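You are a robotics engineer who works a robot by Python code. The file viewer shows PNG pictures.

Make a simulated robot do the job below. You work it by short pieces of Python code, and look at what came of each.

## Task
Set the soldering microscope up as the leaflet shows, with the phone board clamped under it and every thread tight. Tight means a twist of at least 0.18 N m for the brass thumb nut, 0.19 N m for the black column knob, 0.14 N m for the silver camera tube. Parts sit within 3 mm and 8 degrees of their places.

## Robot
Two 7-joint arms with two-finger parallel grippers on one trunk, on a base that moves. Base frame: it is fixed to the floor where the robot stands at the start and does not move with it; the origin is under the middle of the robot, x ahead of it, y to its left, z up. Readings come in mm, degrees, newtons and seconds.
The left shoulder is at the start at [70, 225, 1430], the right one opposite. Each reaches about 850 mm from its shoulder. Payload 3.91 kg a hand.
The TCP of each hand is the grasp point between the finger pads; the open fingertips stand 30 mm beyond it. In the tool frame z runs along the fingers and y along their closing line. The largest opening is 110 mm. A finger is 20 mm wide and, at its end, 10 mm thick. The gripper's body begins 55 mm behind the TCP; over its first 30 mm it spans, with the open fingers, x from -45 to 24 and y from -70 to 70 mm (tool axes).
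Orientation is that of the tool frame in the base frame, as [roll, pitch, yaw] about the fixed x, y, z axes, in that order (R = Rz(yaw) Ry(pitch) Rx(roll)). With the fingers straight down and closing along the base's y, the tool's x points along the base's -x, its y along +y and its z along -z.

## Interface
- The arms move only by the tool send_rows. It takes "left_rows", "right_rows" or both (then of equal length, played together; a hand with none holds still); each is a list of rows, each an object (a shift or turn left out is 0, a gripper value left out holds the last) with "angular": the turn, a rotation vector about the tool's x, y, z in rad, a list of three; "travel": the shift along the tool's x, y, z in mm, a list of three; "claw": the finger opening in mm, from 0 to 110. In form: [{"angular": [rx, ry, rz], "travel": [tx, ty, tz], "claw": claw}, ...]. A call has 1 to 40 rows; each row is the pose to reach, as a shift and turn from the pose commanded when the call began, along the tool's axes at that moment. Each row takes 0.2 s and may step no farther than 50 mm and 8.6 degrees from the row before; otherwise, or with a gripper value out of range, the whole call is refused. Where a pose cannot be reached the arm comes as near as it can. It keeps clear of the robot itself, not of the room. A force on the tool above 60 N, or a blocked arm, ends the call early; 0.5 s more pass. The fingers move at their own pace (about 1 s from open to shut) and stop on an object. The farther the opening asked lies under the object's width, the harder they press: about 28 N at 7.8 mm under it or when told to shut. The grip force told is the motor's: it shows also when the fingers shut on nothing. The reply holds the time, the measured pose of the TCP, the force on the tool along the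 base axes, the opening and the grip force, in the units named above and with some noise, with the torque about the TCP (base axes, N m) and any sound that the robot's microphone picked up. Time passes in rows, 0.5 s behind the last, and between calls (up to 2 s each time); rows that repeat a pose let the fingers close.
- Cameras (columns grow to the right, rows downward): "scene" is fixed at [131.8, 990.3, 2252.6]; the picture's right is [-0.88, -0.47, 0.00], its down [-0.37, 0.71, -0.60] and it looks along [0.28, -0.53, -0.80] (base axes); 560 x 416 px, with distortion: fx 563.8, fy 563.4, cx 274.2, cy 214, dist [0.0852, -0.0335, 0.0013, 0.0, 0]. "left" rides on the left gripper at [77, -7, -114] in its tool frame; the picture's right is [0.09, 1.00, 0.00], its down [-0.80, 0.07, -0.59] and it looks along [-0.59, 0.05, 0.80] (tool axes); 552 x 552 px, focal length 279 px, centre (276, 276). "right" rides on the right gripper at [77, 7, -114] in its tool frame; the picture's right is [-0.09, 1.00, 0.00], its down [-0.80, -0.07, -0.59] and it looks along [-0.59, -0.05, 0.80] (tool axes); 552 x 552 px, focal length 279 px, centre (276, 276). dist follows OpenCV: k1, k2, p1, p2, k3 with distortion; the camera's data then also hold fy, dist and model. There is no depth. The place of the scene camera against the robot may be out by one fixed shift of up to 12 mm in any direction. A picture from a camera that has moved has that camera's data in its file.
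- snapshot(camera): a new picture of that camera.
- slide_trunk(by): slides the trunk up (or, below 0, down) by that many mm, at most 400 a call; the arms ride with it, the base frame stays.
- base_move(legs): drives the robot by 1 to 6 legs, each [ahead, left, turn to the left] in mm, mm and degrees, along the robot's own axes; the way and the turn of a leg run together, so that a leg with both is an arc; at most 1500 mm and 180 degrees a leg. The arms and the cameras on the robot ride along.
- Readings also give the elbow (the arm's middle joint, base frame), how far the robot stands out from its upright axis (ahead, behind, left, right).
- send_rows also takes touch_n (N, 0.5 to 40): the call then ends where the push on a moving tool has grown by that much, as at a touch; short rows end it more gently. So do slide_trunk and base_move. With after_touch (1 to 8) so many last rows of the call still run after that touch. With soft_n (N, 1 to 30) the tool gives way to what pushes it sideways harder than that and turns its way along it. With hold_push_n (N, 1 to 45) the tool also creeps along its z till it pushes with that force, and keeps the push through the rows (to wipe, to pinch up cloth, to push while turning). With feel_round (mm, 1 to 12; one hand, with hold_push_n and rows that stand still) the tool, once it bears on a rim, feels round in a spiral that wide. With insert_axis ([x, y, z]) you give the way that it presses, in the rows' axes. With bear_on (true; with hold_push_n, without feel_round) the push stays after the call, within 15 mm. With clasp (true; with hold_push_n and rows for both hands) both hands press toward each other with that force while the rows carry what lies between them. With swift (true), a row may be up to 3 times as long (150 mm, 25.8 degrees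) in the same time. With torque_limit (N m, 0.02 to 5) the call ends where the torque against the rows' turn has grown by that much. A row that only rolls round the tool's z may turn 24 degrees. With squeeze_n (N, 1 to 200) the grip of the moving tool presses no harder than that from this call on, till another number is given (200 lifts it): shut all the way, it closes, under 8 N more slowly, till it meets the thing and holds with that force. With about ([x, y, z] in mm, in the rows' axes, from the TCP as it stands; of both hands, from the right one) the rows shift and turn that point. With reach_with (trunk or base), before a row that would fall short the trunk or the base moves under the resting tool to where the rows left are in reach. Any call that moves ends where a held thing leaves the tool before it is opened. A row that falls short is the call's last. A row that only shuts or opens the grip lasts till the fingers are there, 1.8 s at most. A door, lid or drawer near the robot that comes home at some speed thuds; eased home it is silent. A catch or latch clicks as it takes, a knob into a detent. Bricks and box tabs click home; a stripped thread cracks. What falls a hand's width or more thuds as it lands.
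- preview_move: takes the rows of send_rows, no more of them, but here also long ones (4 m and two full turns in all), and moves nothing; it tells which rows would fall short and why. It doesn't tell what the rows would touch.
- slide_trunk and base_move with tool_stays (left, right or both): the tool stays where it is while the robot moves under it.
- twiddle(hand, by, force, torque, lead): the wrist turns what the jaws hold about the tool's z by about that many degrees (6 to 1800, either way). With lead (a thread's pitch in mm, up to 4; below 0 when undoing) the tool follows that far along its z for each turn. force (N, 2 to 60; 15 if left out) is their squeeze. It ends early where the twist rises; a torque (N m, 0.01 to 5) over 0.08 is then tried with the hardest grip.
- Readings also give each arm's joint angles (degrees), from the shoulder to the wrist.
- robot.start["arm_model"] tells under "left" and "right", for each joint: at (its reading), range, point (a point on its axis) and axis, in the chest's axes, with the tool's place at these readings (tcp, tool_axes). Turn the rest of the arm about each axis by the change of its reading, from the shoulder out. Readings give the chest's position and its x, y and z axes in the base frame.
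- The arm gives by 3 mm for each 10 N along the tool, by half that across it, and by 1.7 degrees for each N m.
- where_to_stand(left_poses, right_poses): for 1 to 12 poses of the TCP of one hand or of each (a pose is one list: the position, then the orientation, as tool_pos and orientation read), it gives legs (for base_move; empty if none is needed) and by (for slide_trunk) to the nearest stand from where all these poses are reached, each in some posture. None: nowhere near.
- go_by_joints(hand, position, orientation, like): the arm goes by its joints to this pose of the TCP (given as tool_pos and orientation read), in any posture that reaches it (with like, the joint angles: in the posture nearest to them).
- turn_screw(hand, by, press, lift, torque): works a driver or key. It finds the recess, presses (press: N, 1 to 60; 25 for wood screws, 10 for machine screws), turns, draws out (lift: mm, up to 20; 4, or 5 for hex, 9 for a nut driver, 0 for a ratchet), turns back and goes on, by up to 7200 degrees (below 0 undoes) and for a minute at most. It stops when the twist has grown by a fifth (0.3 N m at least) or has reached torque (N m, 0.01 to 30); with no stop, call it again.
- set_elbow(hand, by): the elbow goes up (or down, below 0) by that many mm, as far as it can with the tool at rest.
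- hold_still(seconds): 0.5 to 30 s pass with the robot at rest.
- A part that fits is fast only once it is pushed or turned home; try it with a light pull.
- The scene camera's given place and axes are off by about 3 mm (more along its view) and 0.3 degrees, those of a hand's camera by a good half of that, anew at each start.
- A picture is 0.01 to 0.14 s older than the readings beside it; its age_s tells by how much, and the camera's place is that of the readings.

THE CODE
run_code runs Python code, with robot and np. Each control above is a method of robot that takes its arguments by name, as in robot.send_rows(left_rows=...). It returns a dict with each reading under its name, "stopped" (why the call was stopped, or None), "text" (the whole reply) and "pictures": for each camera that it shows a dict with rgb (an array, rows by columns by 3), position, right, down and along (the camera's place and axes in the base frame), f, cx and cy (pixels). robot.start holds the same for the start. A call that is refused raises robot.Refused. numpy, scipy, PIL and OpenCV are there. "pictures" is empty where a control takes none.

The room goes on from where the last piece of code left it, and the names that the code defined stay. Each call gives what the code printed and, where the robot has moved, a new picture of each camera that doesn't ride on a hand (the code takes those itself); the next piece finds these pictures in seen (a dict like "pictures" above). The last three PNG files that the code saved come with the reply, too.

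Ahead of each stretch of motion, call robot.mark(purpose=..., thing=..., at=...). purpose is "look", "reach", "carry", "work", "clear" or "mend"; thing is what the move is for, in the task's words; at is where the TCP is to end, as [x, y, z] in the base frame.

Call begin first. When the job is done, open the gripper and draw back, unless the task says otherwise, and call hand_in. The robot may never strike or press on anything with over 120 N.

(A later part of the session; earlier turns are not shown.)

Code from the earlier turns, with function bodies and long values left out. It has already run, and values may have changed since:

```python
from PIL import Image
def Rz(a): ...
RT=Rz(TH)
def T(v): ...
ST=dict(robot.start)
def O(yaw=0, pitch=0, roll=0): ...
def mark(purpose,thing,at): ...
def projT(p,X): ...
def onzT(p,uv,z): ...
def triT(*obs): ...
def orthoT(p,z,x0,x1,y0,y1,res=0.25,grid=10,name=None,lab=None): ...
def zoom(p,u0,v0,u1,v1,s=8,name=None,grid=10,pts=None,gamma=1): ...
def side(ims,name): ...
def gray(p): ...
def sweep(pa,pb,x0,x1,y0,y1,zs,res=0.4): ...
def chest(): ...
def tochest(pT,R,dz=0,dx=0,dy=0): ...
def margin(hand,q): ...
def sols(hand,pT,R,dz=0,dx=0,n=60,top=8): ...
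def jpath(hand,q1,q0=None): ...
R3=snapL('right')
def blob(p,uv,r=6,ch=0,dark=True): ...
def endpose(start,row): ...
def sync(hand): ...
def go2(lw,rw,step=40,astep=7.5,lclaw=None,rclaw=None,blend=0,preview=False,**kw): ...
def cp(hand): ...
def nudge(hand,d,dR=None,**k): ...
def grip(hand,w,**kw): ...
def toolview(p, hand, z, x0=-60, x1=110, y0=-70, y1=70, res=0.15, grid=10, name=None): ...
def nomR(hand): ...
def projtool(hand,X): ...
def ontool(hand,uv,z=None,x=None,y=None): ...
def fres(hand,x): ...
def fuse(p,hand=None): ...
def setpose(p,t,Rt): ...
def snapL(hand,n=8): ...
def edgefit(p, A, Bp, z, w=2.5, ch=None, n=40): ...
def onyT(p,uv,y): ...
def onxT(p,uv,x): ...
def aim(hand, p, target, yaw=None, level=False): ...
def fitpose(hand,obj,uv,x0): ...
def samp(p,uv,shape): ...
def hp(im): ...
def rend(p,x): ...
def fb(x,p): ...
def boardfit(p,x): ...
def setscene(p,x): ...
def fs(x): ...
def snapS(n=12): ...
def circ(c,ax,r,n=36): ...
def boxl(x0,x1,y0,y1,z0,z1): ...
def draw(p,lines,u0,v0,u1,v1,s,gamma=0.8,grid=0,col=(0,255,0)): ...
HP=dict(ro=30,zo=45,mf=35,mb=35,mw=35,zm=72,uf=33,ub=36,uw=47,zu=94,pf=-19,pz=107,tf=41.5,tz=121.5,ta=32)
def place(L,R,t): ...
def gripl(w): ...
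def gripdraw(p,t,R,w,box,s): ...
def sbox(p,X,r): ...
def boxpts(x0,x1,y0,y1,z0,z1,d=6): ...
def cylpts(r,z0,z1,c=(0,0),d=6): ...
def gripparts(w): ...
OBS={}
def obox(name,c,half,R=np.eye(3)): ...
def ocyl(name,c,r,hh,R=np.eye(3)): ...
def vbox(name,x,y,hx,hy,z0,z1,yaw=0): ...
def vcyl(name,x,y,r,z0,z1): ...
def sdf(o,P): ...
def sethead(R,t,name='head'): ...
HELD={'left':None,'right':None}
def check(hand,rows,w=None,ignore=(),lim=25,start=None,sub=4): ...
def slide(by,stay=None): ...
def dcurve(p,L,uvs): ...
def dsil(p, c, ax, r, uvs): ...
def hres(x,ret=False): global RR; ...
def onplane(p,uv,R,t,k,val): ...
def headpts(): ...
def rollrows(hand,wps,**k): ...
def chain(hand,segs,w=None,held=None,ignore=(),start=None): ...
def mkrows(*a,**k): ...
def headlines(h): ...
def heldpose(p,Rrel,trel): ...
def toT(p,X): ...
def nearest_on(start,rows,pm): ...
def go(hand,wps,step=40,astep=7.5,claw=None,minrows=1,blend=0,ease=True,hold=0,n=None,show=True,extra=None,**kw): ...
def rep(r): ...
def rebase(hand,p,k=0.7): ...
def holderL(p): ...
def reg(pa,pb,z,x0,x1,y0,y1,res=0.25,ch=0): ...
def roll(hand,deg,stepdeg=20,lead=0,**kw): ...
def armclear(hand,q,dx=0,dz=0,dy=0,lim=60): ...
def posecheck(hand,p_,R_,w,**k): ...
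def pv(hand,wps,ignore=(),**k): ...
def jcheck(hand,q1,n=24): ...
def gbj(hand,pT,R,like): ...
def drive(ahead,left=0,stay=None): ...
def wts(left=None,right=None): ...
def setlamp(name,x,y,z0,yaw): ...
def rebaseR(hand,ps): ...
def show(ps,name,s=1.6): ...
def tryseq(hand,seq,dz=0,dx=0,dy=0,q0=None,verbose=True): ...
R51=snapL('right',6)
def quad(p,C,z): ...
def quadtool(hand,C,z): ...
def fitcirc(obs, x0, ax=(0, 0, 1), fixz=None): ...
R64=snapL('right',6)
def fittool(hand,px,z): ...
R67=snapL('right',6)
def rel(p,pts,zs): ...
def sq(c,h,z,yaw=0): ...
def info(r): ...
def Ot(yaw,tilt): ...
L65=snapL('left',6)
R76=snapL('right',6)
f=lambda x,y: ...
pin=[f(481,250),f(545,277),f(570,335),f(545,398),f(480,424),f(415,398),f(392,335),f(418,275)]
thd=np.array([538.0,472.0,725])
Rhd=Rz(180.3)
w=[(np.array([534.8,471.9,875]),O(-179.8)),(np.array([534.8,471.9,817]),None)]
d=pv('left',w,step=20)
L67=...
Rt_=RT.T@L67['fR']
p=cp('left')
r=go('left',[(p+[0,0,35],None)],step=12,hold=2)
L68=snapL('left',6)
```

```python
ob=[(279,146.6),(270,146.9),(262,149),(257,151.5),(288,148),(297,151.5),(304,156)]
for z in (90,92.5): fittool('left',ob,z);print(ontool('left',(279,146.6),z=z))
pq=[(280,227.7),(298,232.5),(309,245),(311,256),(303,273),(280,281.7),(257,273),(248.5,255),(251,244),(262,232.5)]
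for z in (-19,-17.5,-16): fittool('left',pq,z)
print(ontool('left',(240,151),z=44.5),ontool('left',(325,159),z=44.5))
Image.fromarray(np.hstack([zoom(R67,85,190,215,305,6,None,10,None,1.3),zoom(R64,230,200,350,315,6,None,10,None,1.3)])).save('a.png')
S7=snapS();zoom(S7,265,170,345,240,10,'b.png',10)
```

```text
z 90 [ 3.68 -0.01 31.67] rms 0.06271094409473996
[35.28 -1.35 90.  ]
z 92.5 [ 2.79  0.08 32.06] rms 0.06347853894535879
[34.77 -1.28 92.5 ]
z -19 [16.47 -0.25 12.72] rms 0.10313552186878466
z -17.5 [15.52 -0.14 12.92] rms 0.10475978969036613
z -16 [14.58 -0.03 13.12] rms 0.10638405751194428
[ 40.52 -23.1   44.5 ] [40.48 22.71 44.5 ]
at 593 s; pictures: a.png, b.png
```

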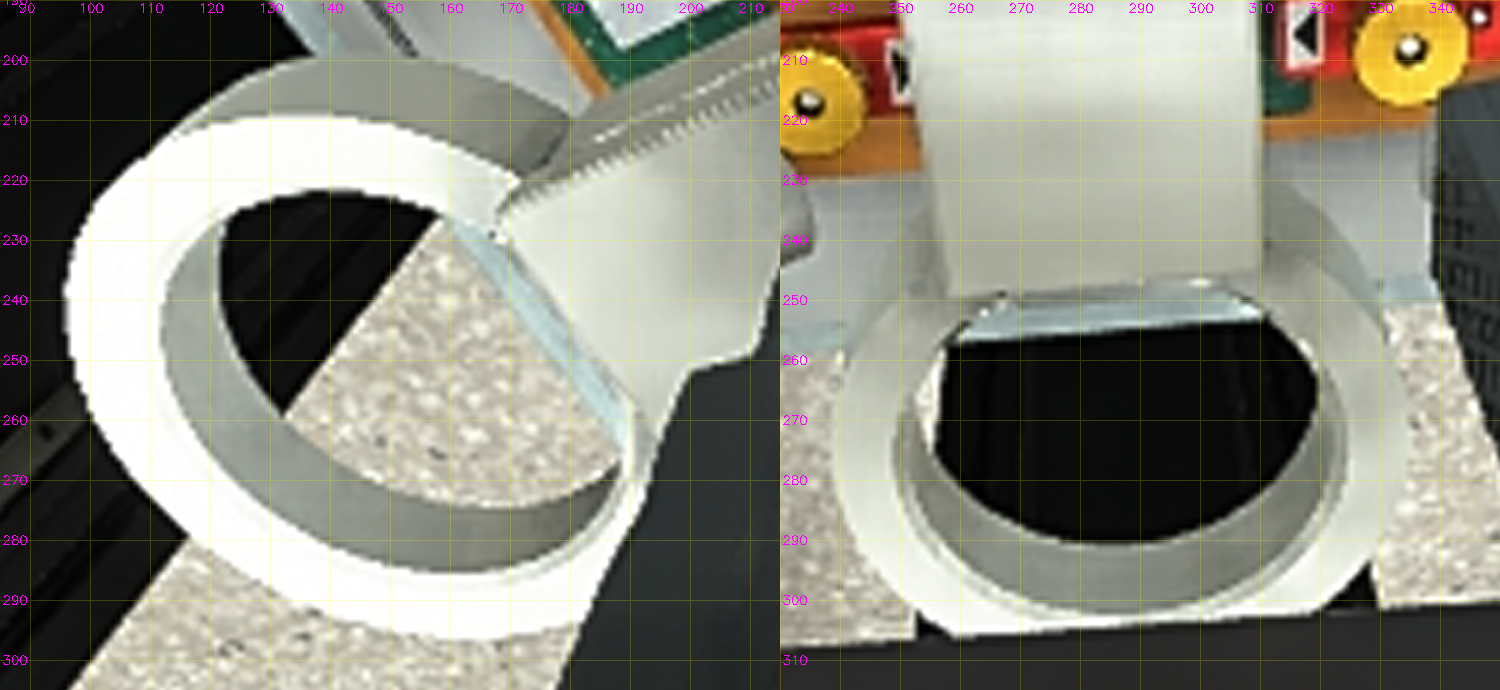

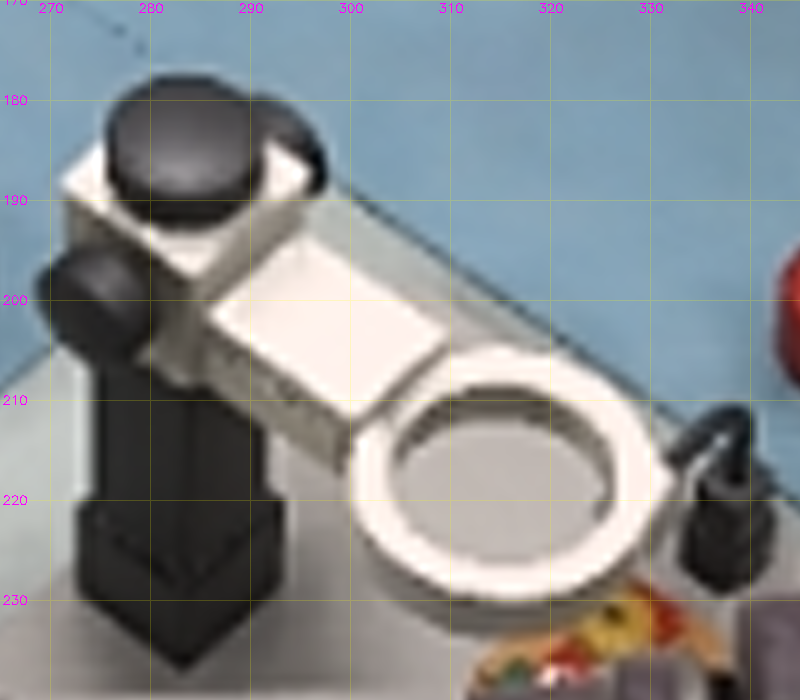

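```python
ro67=[(140,209),(160,213),(108,216),(96,240),(103,264),(125,286),(160,296.5)];ro64=[(238.5,273),(243,288),(252,299),(335,268),(332,285),(245,255)]
ri67=[(122,225),(141,221.5),(158,225.5),(112,243),(118,262),(138,279),(160,285.5),(180,281)];ri64=[(251,275),(256,289),(270,299),(287,302),(305,298),(318,287),(322,270)]
fitcirc([(R67,ro67),(R64,ro64)],[455,190,912,45]);fitcirc([(R67,ri67),(R64,ri64)],[455,190,912,33])
fitcirc([(R67,ri67)],[455,190,910,33],fixz=909);fitcirc([(R64,ri64)],[455,190,910,33],fixz=909)
w=[(np.array([530,465,935]),None),(np.array([470,330,1022]),None),(np.array([455,290,1024]),O(-180))]
d=pv('left',w,blend=50,step=25)
```

```text
[454.25 190.89 910.17  45.15] rms 0.5695412113606139
[455.84 191.3  909.83  33.25] rms 0.5558015530668062
[455.52 191.01 910.    33.23] rms 0.6227914602033078
[454.94 191.32 910.    33.49] rms 0.19613068541364054
13 rows: every row is in reach
clear: left []
at 593 s; pictures: scene
```

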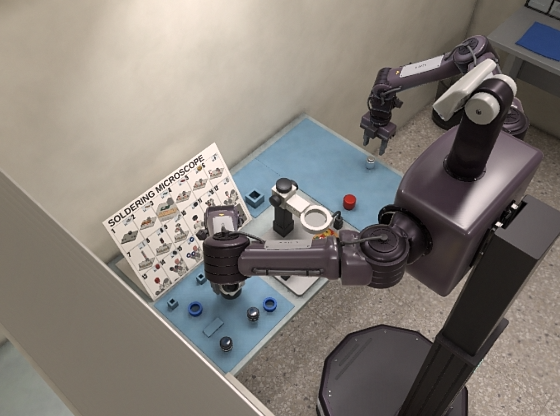

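```python
w=[(np.array([530,465,935]),None),(np.array([470,330,1026]),None),(np.array([452,190.8,1026]),O(-180.3)),(np.array([452,190.8,1017]),None)]
d=pv('left',w,blend=40,step=25)
if d>6:
    r=go('left',w,blend=40,step=25)
    L69=snapL('left',6);show([L69],'a.png');zoom(L69,190,80,370,230,6,'b.png',10,None,1.2)
```

```text
18 rows: every row is in reach
clear: left [(8.7, 'held', 'bracket', 'row 18/18')]
t 596.5 stopped: None | 
left T [ 452.02  189.71 1016.9 ] rpy [  0.2   0.2 179.7] F [ -1.02  -0.06 -10.5 ] M [-0.008, 0.029, 0.02] w 96.0 28.2 q [104, 12, -112, 105, -68, 8, 3]
  fused left [ 453.15  189.4  1016.47] [  0.2    0.21 179.75] cmd [ 452.   190.8 1017. ] [  0.    0.  179.7]
at 597 s; pictures: scene, a.png, b.png
```

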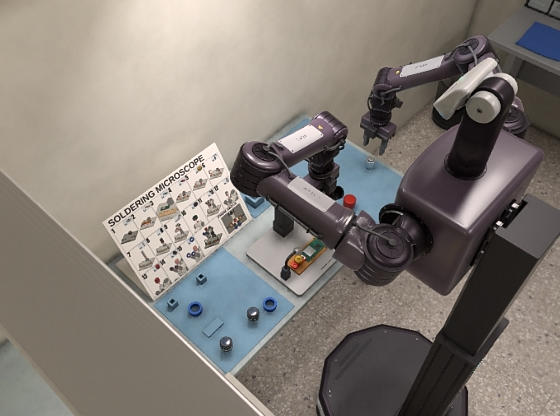

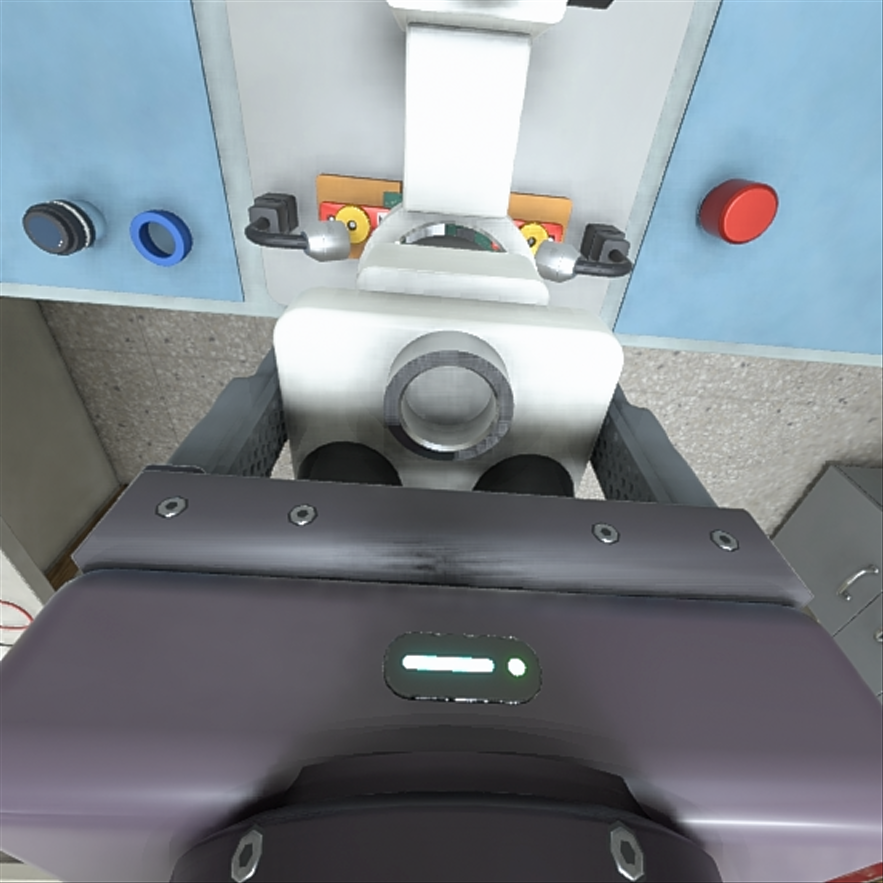

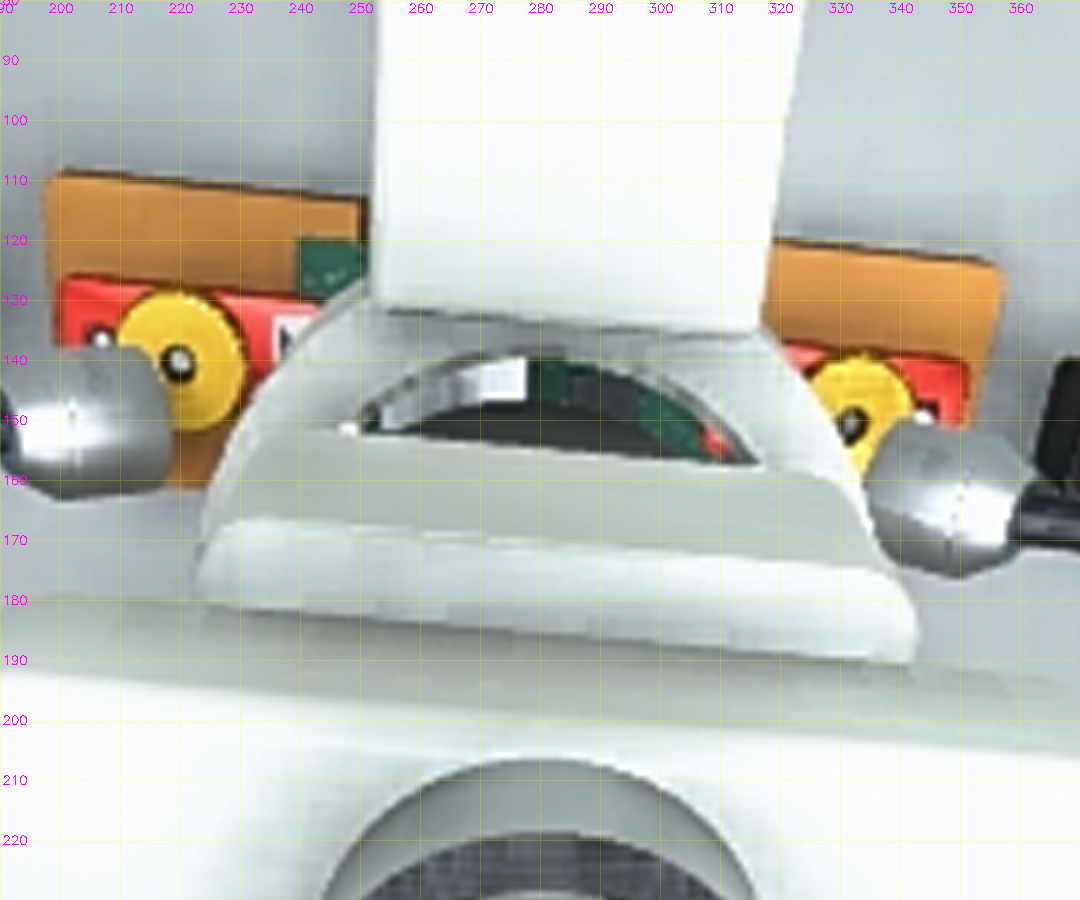

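```python
ri=[(250,150),(258,143.7),(268,140.5),(280,139.7),(292,141.5),(303,146.5),(312,154)]
for z in (907,909): 
    k=fitcirc([(L69,ri)],[455,190,z,33],fixz=z);print(onzT(L69,(279,139.7),z))
for z in (919,921): P=quad(L69,[(252,130.5),(316,135.5),(324.3,80),(253.2,80)],z);print(P[:2].mean(0))
print(toT(L69,[2.8,0,92.5]),toT(L69,[40.5,0,44.5]))
fitcirc([(L69,[(245,135),(233,146),(227,156),(324,143),(331,155),(335,165)])],[455,190,910,45],fixz=910)
```

```text
[453.38 187.39 907.    36.47] rms 0.18459883235324237
[489.53 190.11 907.  ]
[454.06 187.48 909.    36.14] rms 0.18295041673711632
[489.89 190.17 909.  ]
919 [511.03 187.37 919.  ] [44.0, 31.4, 44.3, 28.3] [0.7 0.2 4.8 0.3]
[496.12 187.3  919.  ]
921 [511.21 187.45 921.  ] [43.6, 31.1, 43.8, 28.0] [0.7 0.2 4.8 0.3]
[496.44 187.39 921.  ]
[456.29 189.07 923.98] [493.82 189.07 972.12]
[454.95 186.87 910.    45.96] rms 0.18900566752207537
at 597 s; pictures: none, as the robot has not moved
```

```python
p=cp('left')+[0.0,-1.9,0]
r=go('left',[(np.array([p[0],p[1],1009]),O(-179.7)),(np.array([p[0],p[1],945]),None)],step=4,ease=False,touch_n=12)
L70=snapL('left',6);show([L70],'a.png');zoom(L70,190,80,370,230,6,'b.png',10,None,1.2)
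```

```text
t 600.6 stopped: stopped in row 18 (left hand): the force on the tool changed by as much as was asked; the commanded pose now lies on the row's line, as far along as the tool got | 
left T [451.66 187.96 959.  ] rpy [  -0.2    0.5 -179.9] F [ 0.21  0.78 -5.4 ] M [0.135, -0.078, 0.0] w 96.0 28.1 q [99, 9, -117, 101, -64, 3, 2]
  fused left [452.57 187.45 959.48] [  -0.11    0.47 -179.83] cmd [452.  188.9 959. ] [   0.     0.  -179.7]
at 601 s; pictures: scene, a.png, b.png
```

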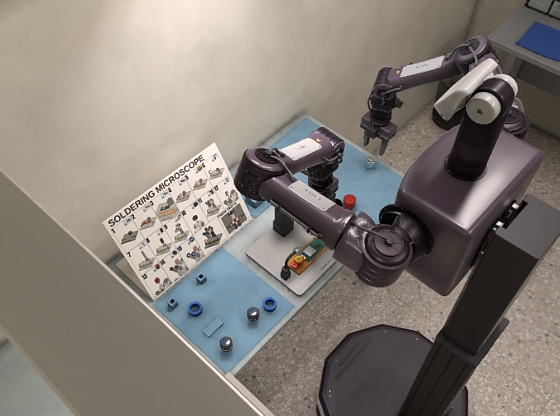

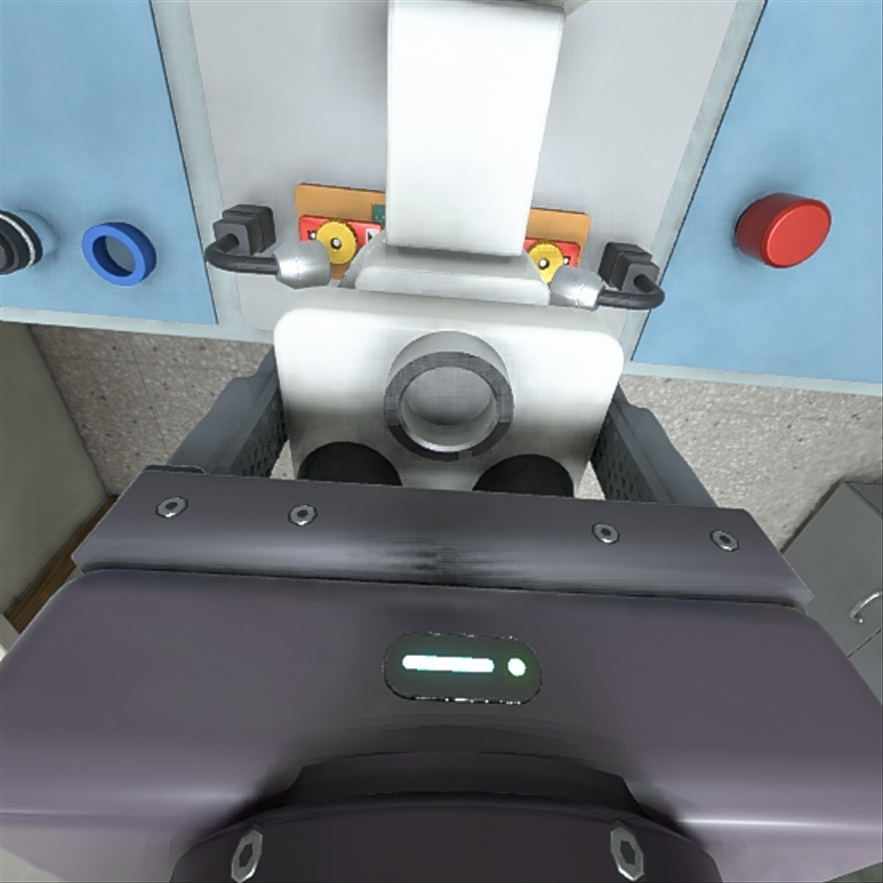

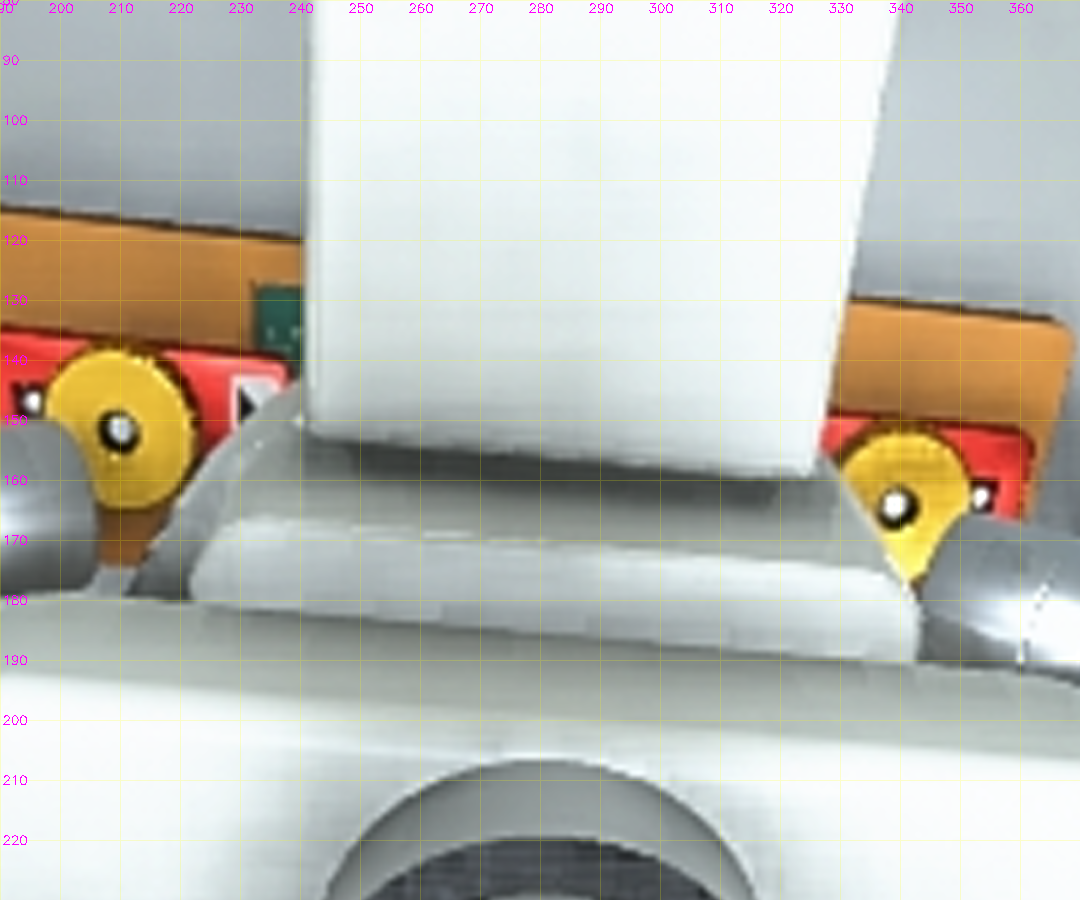

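```python
for z in (36,38,40,42):
    a,b=ontool('left',(241,152.3),z=z),ontool('left',(325.5,159.2),z=z);print(z,a,b,np.linalg.norm(a-b))
S8=snapS();zoom(S8,265,160,355,250,9,'a.png',0)
R77=snapL('right',3)
```

```text
36 [ 41.89 -21.73  36.  ] [42.34 21.39 36.  ] 43.12608607977551
38 [ 41.42 -21.93  38.  ] [41.89 21.77 38.  ] 43.70016315106273
40 [ 40.96 -22.12  40.  ] [41.43 22.15 40.  ] 44.27424022234994
42 [ 40.5  -22.32  42.  ] [40.98 22.53 42.  ] 44.84831729363716
  fused right [ 539.7  -230.47  846.61] [ 0.1  -0.46 89.9 ] cmd [ 542. -228.  850.] [ 0.  0. 90.]
at 601 s; pictures: a.png
```

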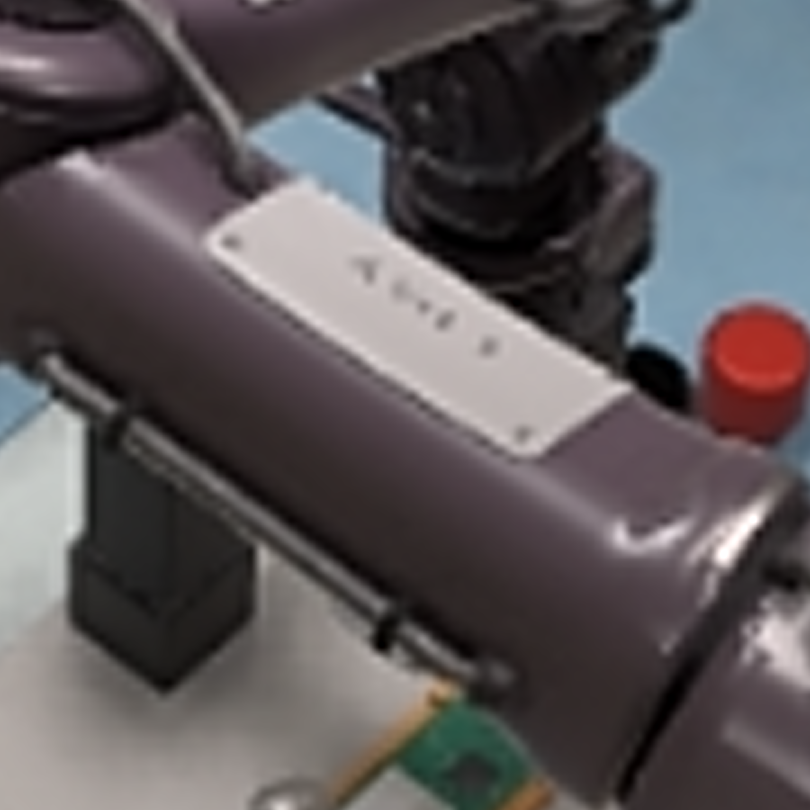

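```python
p=cp('left')
r=go('left',[(p+[0,-0.4,-2.5],None)],step=3,ease=False,hold=2);print(r.get('left_mean force'))
L71=snapL('left',4)
if r['left_mean force'][2]>-2.5:
    mark('clear','microscope head',[452,188,1050])
    grip('left',110);HELD['left']=None
    L72=snapL('left',4)
    Image.fromarray(np.hstack([zoom(L71,190,110,370,320,5,None,10,None,1.1),zoom(L72,190,110,370,320,5,None,10,None,1.1)])).save('a.png')
```

```text
t 601.3 stopped: None | 
left T [451.42 187.69 958.8 ] rpy [  -0.2    0.6 -179.8] F [ 0.41  3.11 -1.5 ] M [0.159, -0.247, 0.06] w 96.0 27.9 q [98, 9, -117, 101, -64, 3, 2]
[1.13, 2.86, -2.33]
  fused left [452.33 187.12 959.27] [  -0.15    0.55 -179.75] cmd [452.  188.5 956.5] [   0.     0.  -179.7]
t 603.7 stopped: None | 
left T [451.48 188.22 958.6 ] rpy [   0.1    0.  -179.7] F [-0.52  0.38 -0.4 ] M [0.013, -0.048, 0.01] w 110.0 0.1 q [98, 9, -117, 101, -63, 3, 1]
  fused left [452.02 187.45 958.45] [   0.1    -0.07 -179.7 ] cmd [452.  188.5 956.5] [   0.     0.  -179.7]
at 604 s; pictures: scene, a.png
```

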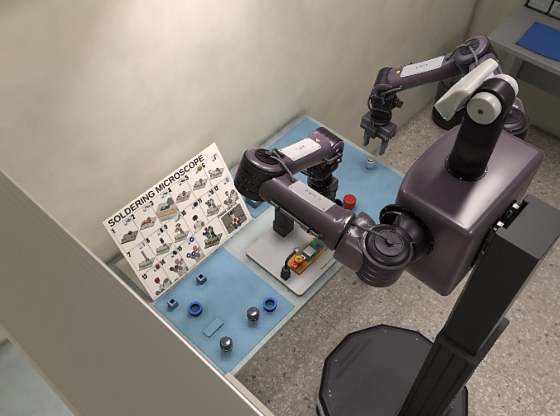

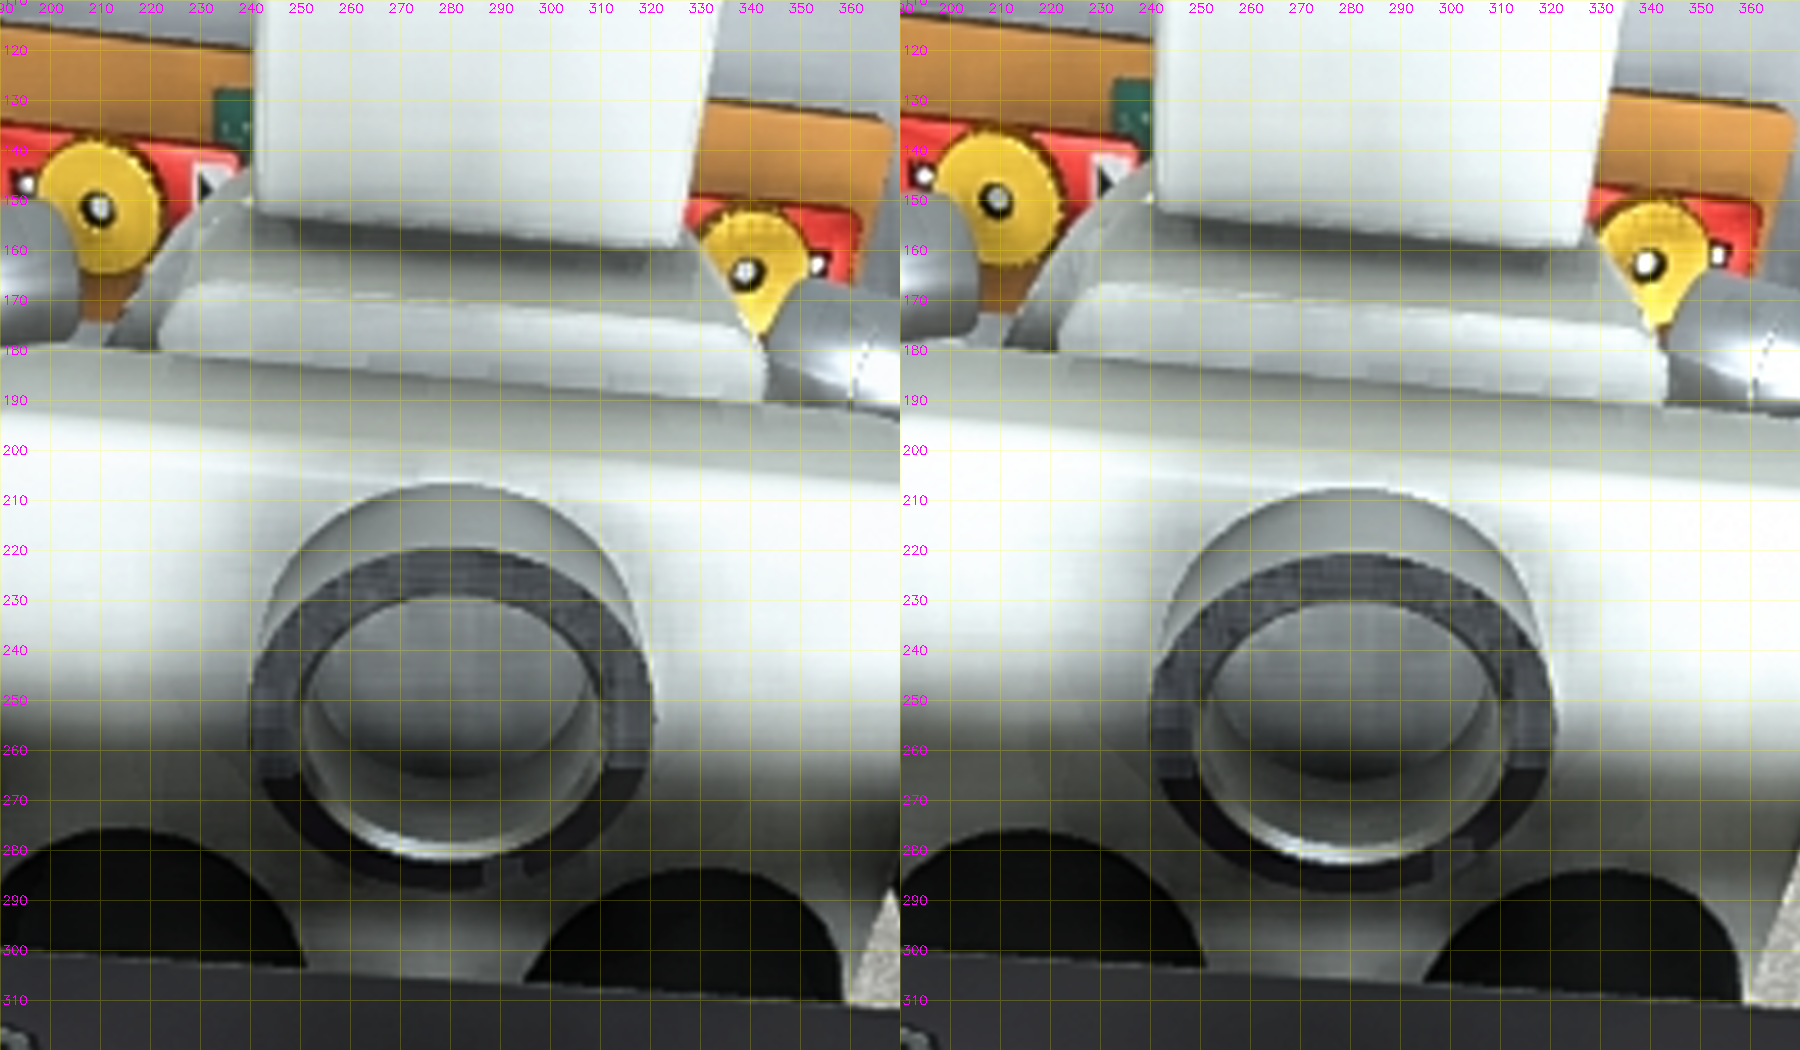

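```python
thd=np.array([454.8,187.6,866.0]);Rhd=Rz(180.3);sethead(Rhd,thd)
p=cp('left')
w=[(np.array([p[0],p[1],1050]),None)]
if pv('left',w,step=25)>3:
    go('left',w,step=25)
    L73=snapL('left',8);show([L73],'a.png')
    Image.fromarray(draw(L73,place(headlines(HP),Rhd,thd),170,110,390,330,4.5)).save('b.png')
    Image.fromarray(np.hstack([zoom(R76,240,155,310,235,8,None,10,None,1.6),zoom(R51,450,30,545,110,8,None,10,None,1.6),zoom(R3,160,170,220,235,9.85,None,10,None,1.6)[:640]])).save('c.png')
```

```text
5 rows: every row is in reach
clear: left [(7.6, 'fingers', 'head', 'row 2/5'), (15.6, 'body', 'head', 'row 1/5'), (19.5, 'fingers', 'bracket', 'row 1/5')]
t 605.1 stopped: None | 
left T [ 451.85  189.56 1048.2 ] rpy [   0.1    0.  -179.7] F [-0.22  0.05  0.4 ] M [-0.005, -0.022, -0.03] w 110.0 0.1 q [107, 13, -108, 106, -71, 12, 3]
  fused left [ 451.9   189.14 1049.01] [   0.12   -0.   -179.77] cmd [ 452.   188.5 1050. ] [   0.     0.  -179.7]
at 605 s; pictures: scene, a.png, b.png, c.png
```

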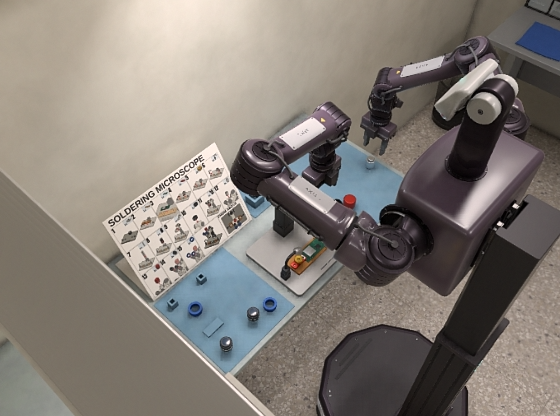

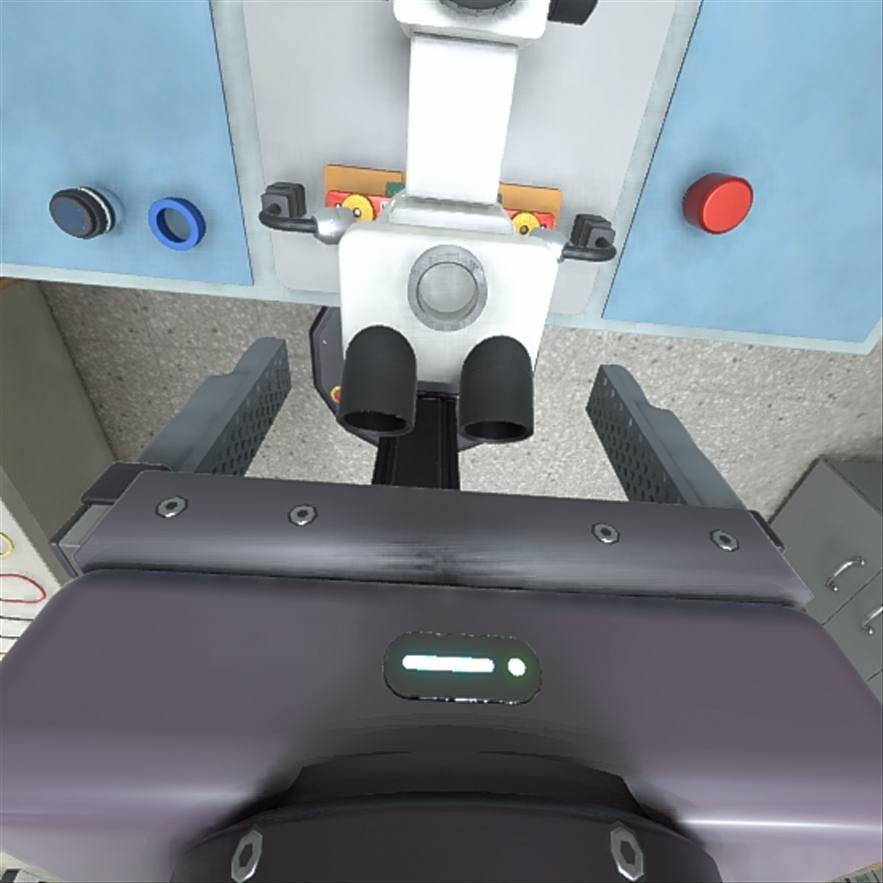

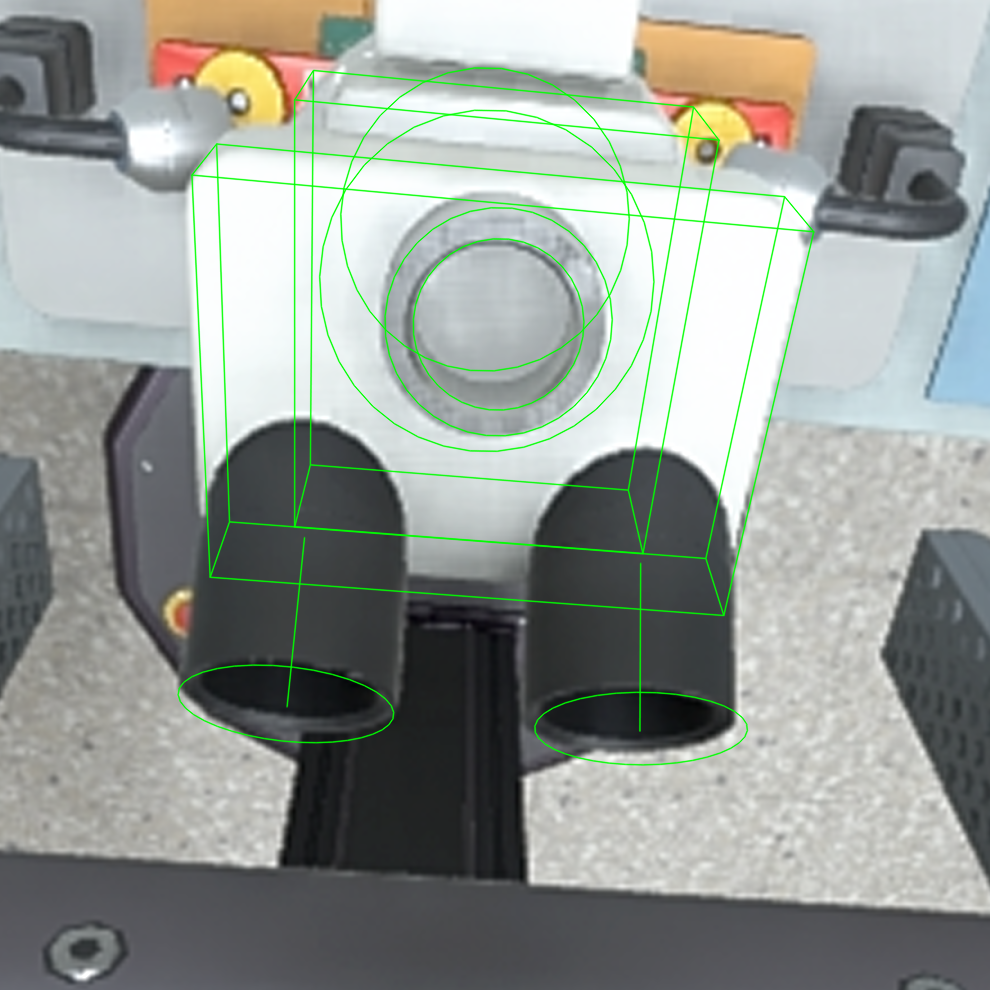

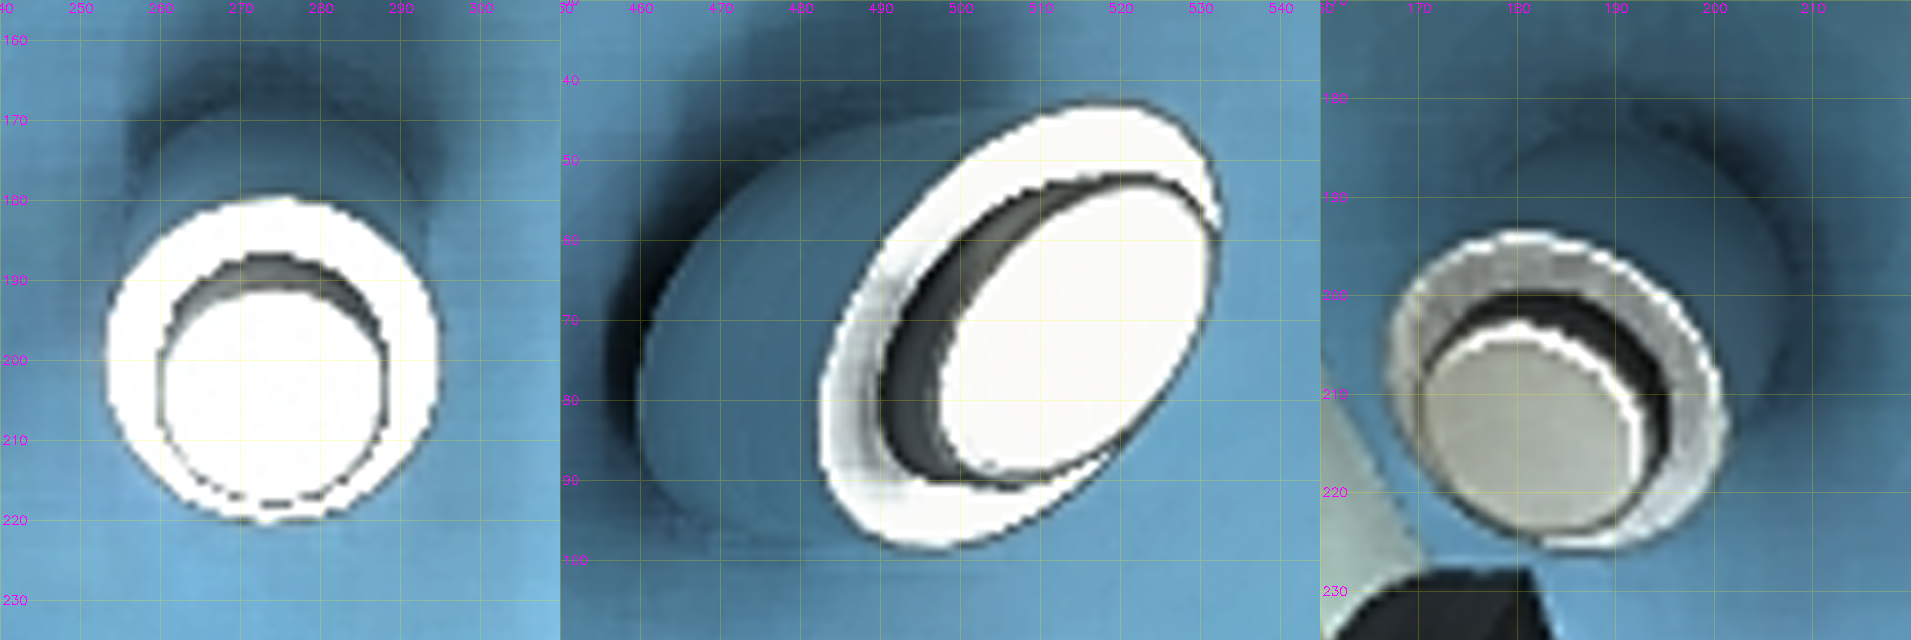

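```python
g=lambda x,y:(450+(x-560)/8,30+y/8);h_=lambda x,y:(160+(x-1320)/9.85,170+y/9.85);e_=lambda x,y:(240+x/8,155+y/8)
sh76=[e_(272,196),e_(390,240),e_(440,360),e_(395,475),e_(272,521),e_(150,475),e_(106,360),e_(155,243)]
sh51=[g(1110,103),g(1195,140),g(1222,210),g(930,547),g(845,505),g(819,420),g(880,260),g(990,150)]
sh3=[h_(1520,230),h_(1640,275),h_(1725,400),h_(1690,520),h_(1600,550),h_(1388,350),h_(1425,270)]
k=fitcirc([(R76,sh76),(R51,sh51),(R3,sh3)],[542,-228,765,16])
tp76=[e_(272,290),e_(355,325),e_(386,400),e_(350,475),e_(272,504),e_(195,475),e_(161,400),e_(190,325)]
tp51=[g(1135,183),g(1200,215),g(1210,290),g(1130,425),g(1010,477),g(955,455),g(940,390),g(1000,260)]
tp3=[h_(1520,322),h_(1605,360),h_(1645,440),h_(1620,515),h_(1550,535),h_(1450,475),h_(1422,400),h_(1450,345)]
k=fitcirc([(R76,tp76),(R51,tp51),(R3,tp3)],[542,-228,775,11])
lo76=[e_(272,103),e_(370,135),e_(425,220),e_(170,140),e_(130,215)];lo51=[g(900,118),g(770,160),g(680,250),g(638,380),g(665,490)];lo3=[h_(1590,130),h_(1720,170),h_(1790,290),h_(1500,170)]
k=fitcirc([(R76,lo76),(R51,lo51),(R3,lo3)],[542,-228,733,16])
fitcirc([(R76,sh76)],[542,-228,765,16],fixz=767)
```

```text
[ 542.14 -227.19  761.55   15.71] rms 0.36153536940337966
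[ 542.18 -227.17  768.86   10.21] rms 0.23715314786943154
[ 542.28 -227.41  731.45   15.97] rms 0.19738717816138782
[ 542.27 -229.72  765.     15.34] rms 0.15468268027510015
at 605 s; pictures: none, as the robot has not moved
```

```python
lw=[(np.array([445,380,1040]),O(-135)),(np.array([434.7,482.9,840]),O(-90),56)]
off=T(R77['ft'])-cp('right');print(off, T(R76['ft'])-cp('right'))
rw=[(np.array([544.3,-226.5,810]),O(90),50),(np.array([544.3,-226.5,767]),None)]
d1=pv('left',lw,blend=70);d2=pv('right',rw,ignore=('tube',))
if min(d1,d2)>6:
    mark('reach','silver camera tube',[542.2,-227.5,766])
    go2(lw,rw,blend=70)
    R78=snapL('right',6);L74=snapL('left',6);show([R78,L74],'a.png');zoom(R78,225,180,335,290,8,'b.png',10,None,1.2)
```

```text
[-2.3  -2.47 -3.39] [-2.61 -1.1  -1.3 ]
13 rows: every row is in reach
clear: left []
4 rows: every row is in reach
clear: right [(12.0, 'fingers', 'table', 'row 4/4')]
t 608.8 stopped: None | 
left T [433.7  482.54 840.6 ] rpy [ -0.1   0.  -89.9] F [-1.04  0.03  0.5 ] M [0.0, 0.0, 0.02] w 55.9 0.1 q [83, 58, -124, 105, -52, -13, 44]
right T [ 543.63 -226.53  766.7 ] rpy [ 0.2 -0.5 89.9] F [-0.29  1.48 -0.5 ] M [0.015, -0.058, -0.02] w 49.7 0.0 q [72, 44, -125, 57, -42, 12, 22]
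  fused right [ 543.7  -226.2   767.55] [ 0.18 -0.6  89.89] cmd [ 544.3 -226.5  767. ] [ 0.  0. 90.]
  fused left [434.82 482.2  840.2 ] [ -0.14  -0.09 -89.87] cmd [434.7 482.9 840. ] [  0.   0. -90.]
at 609 s; pictures: scene, a.png, b.png
```

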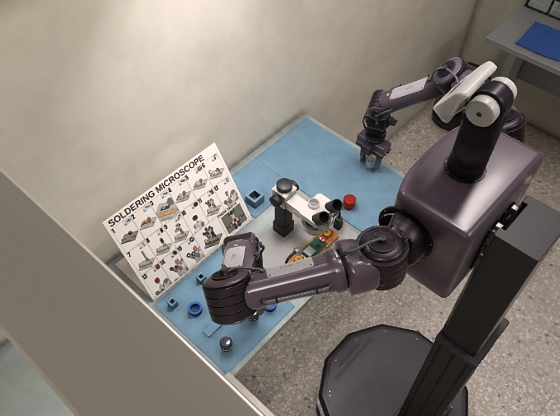

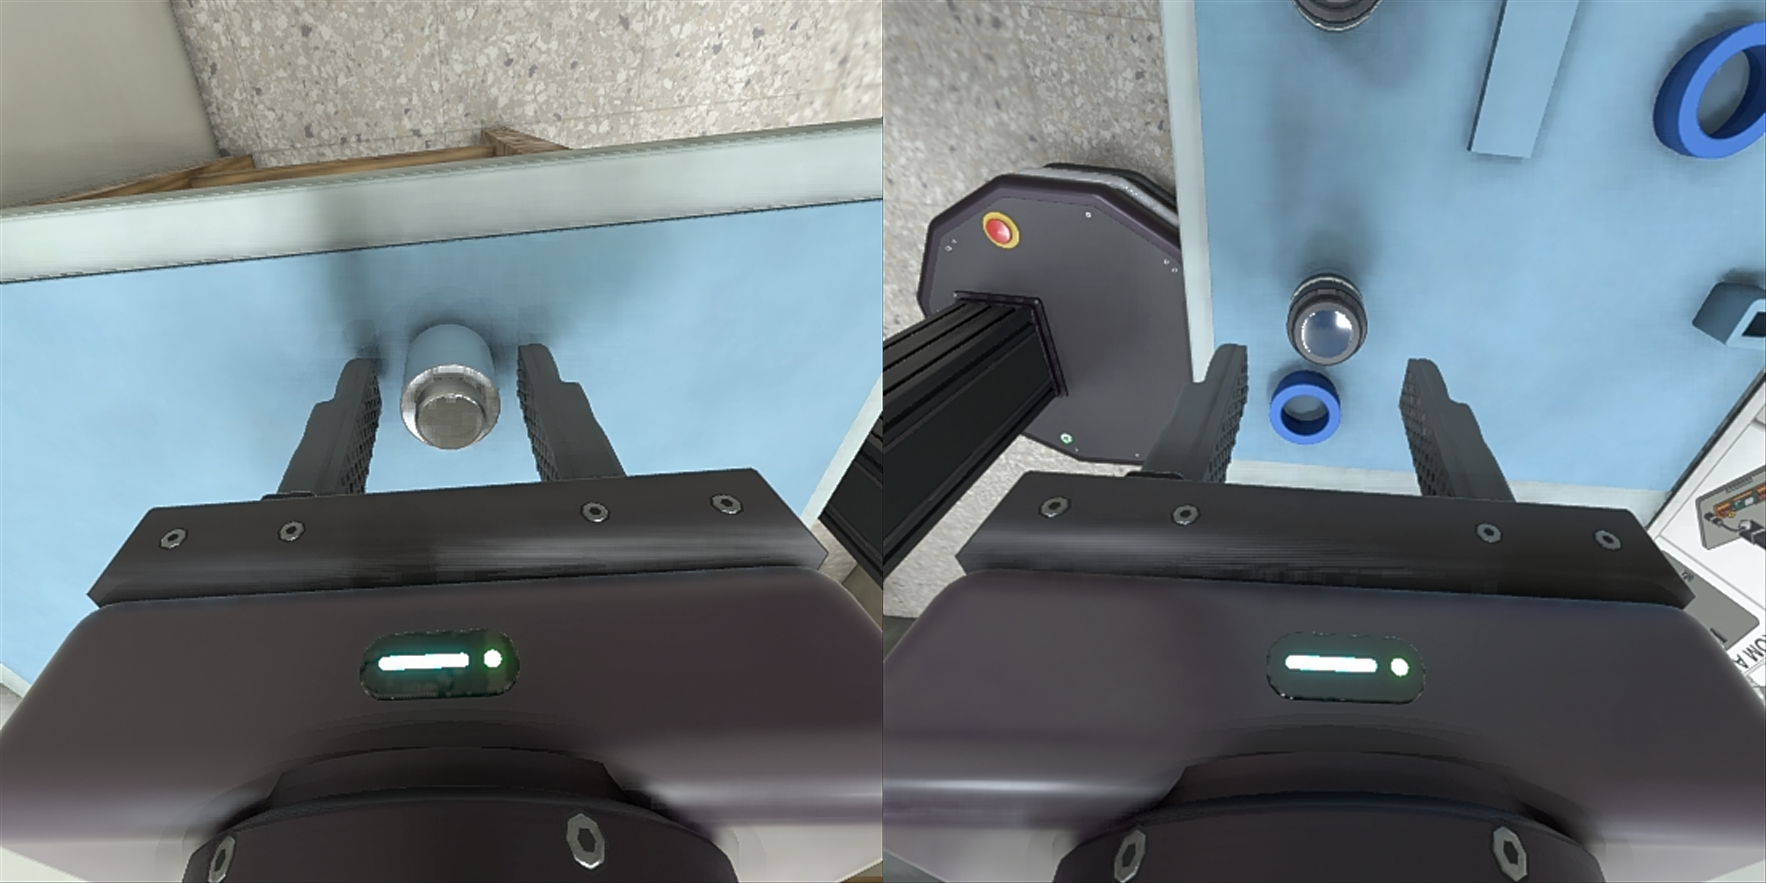

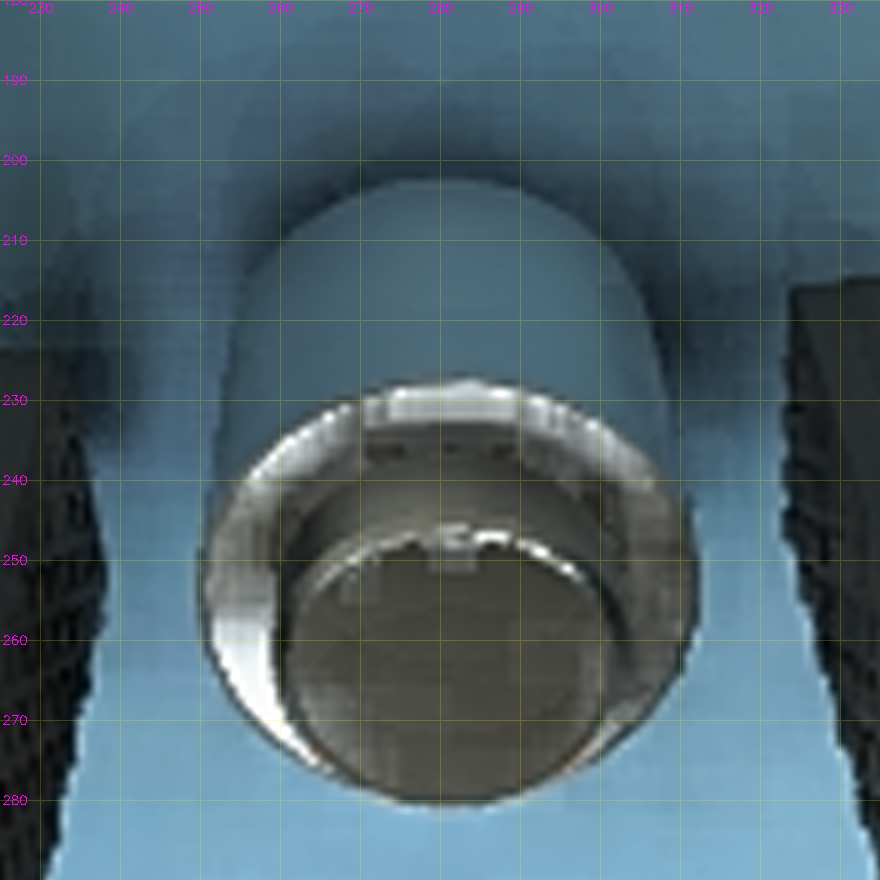

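```python
sh=[(282,227.6),(296,230.7),(307,240),(312.5,254),(309,266),(250,252),(253,265),(256,239),(268,230.5)]
for z in (4,6,8): fittool('right',sh,z)
lo=[(281,202.2),(290,203.3),(299,208),(305,215),(271,203.8),(262,208.5),(256,216)]
for z in (34,36,38): fittool('right',lo,z);print(ontool('right',lo[0],z=z))
```

```text
z 4 [ 2.38  0.97 15.46] rms 0.11428711121809168
z 6 [ 1.12  0.9  15.72] rms 0.11622867992357755
z 8 [-0.15  0.83 15.99] rms 0.11817024862906356
z 34 [ 2.2   1.07 16.23] rms 0.06964051935384333
[18.27  2.55 34.  ]
z 36 [ 1.2   1.01 16.45] rms 0.0705833493371291
[17.48  2.52 36.  ]
z 38 [ 0.19  0.96 16.67] rms 0.0715261793204068
[16.69  2.48 38.  ]
at 609 s; pictures: none, as the robot has not moved
```

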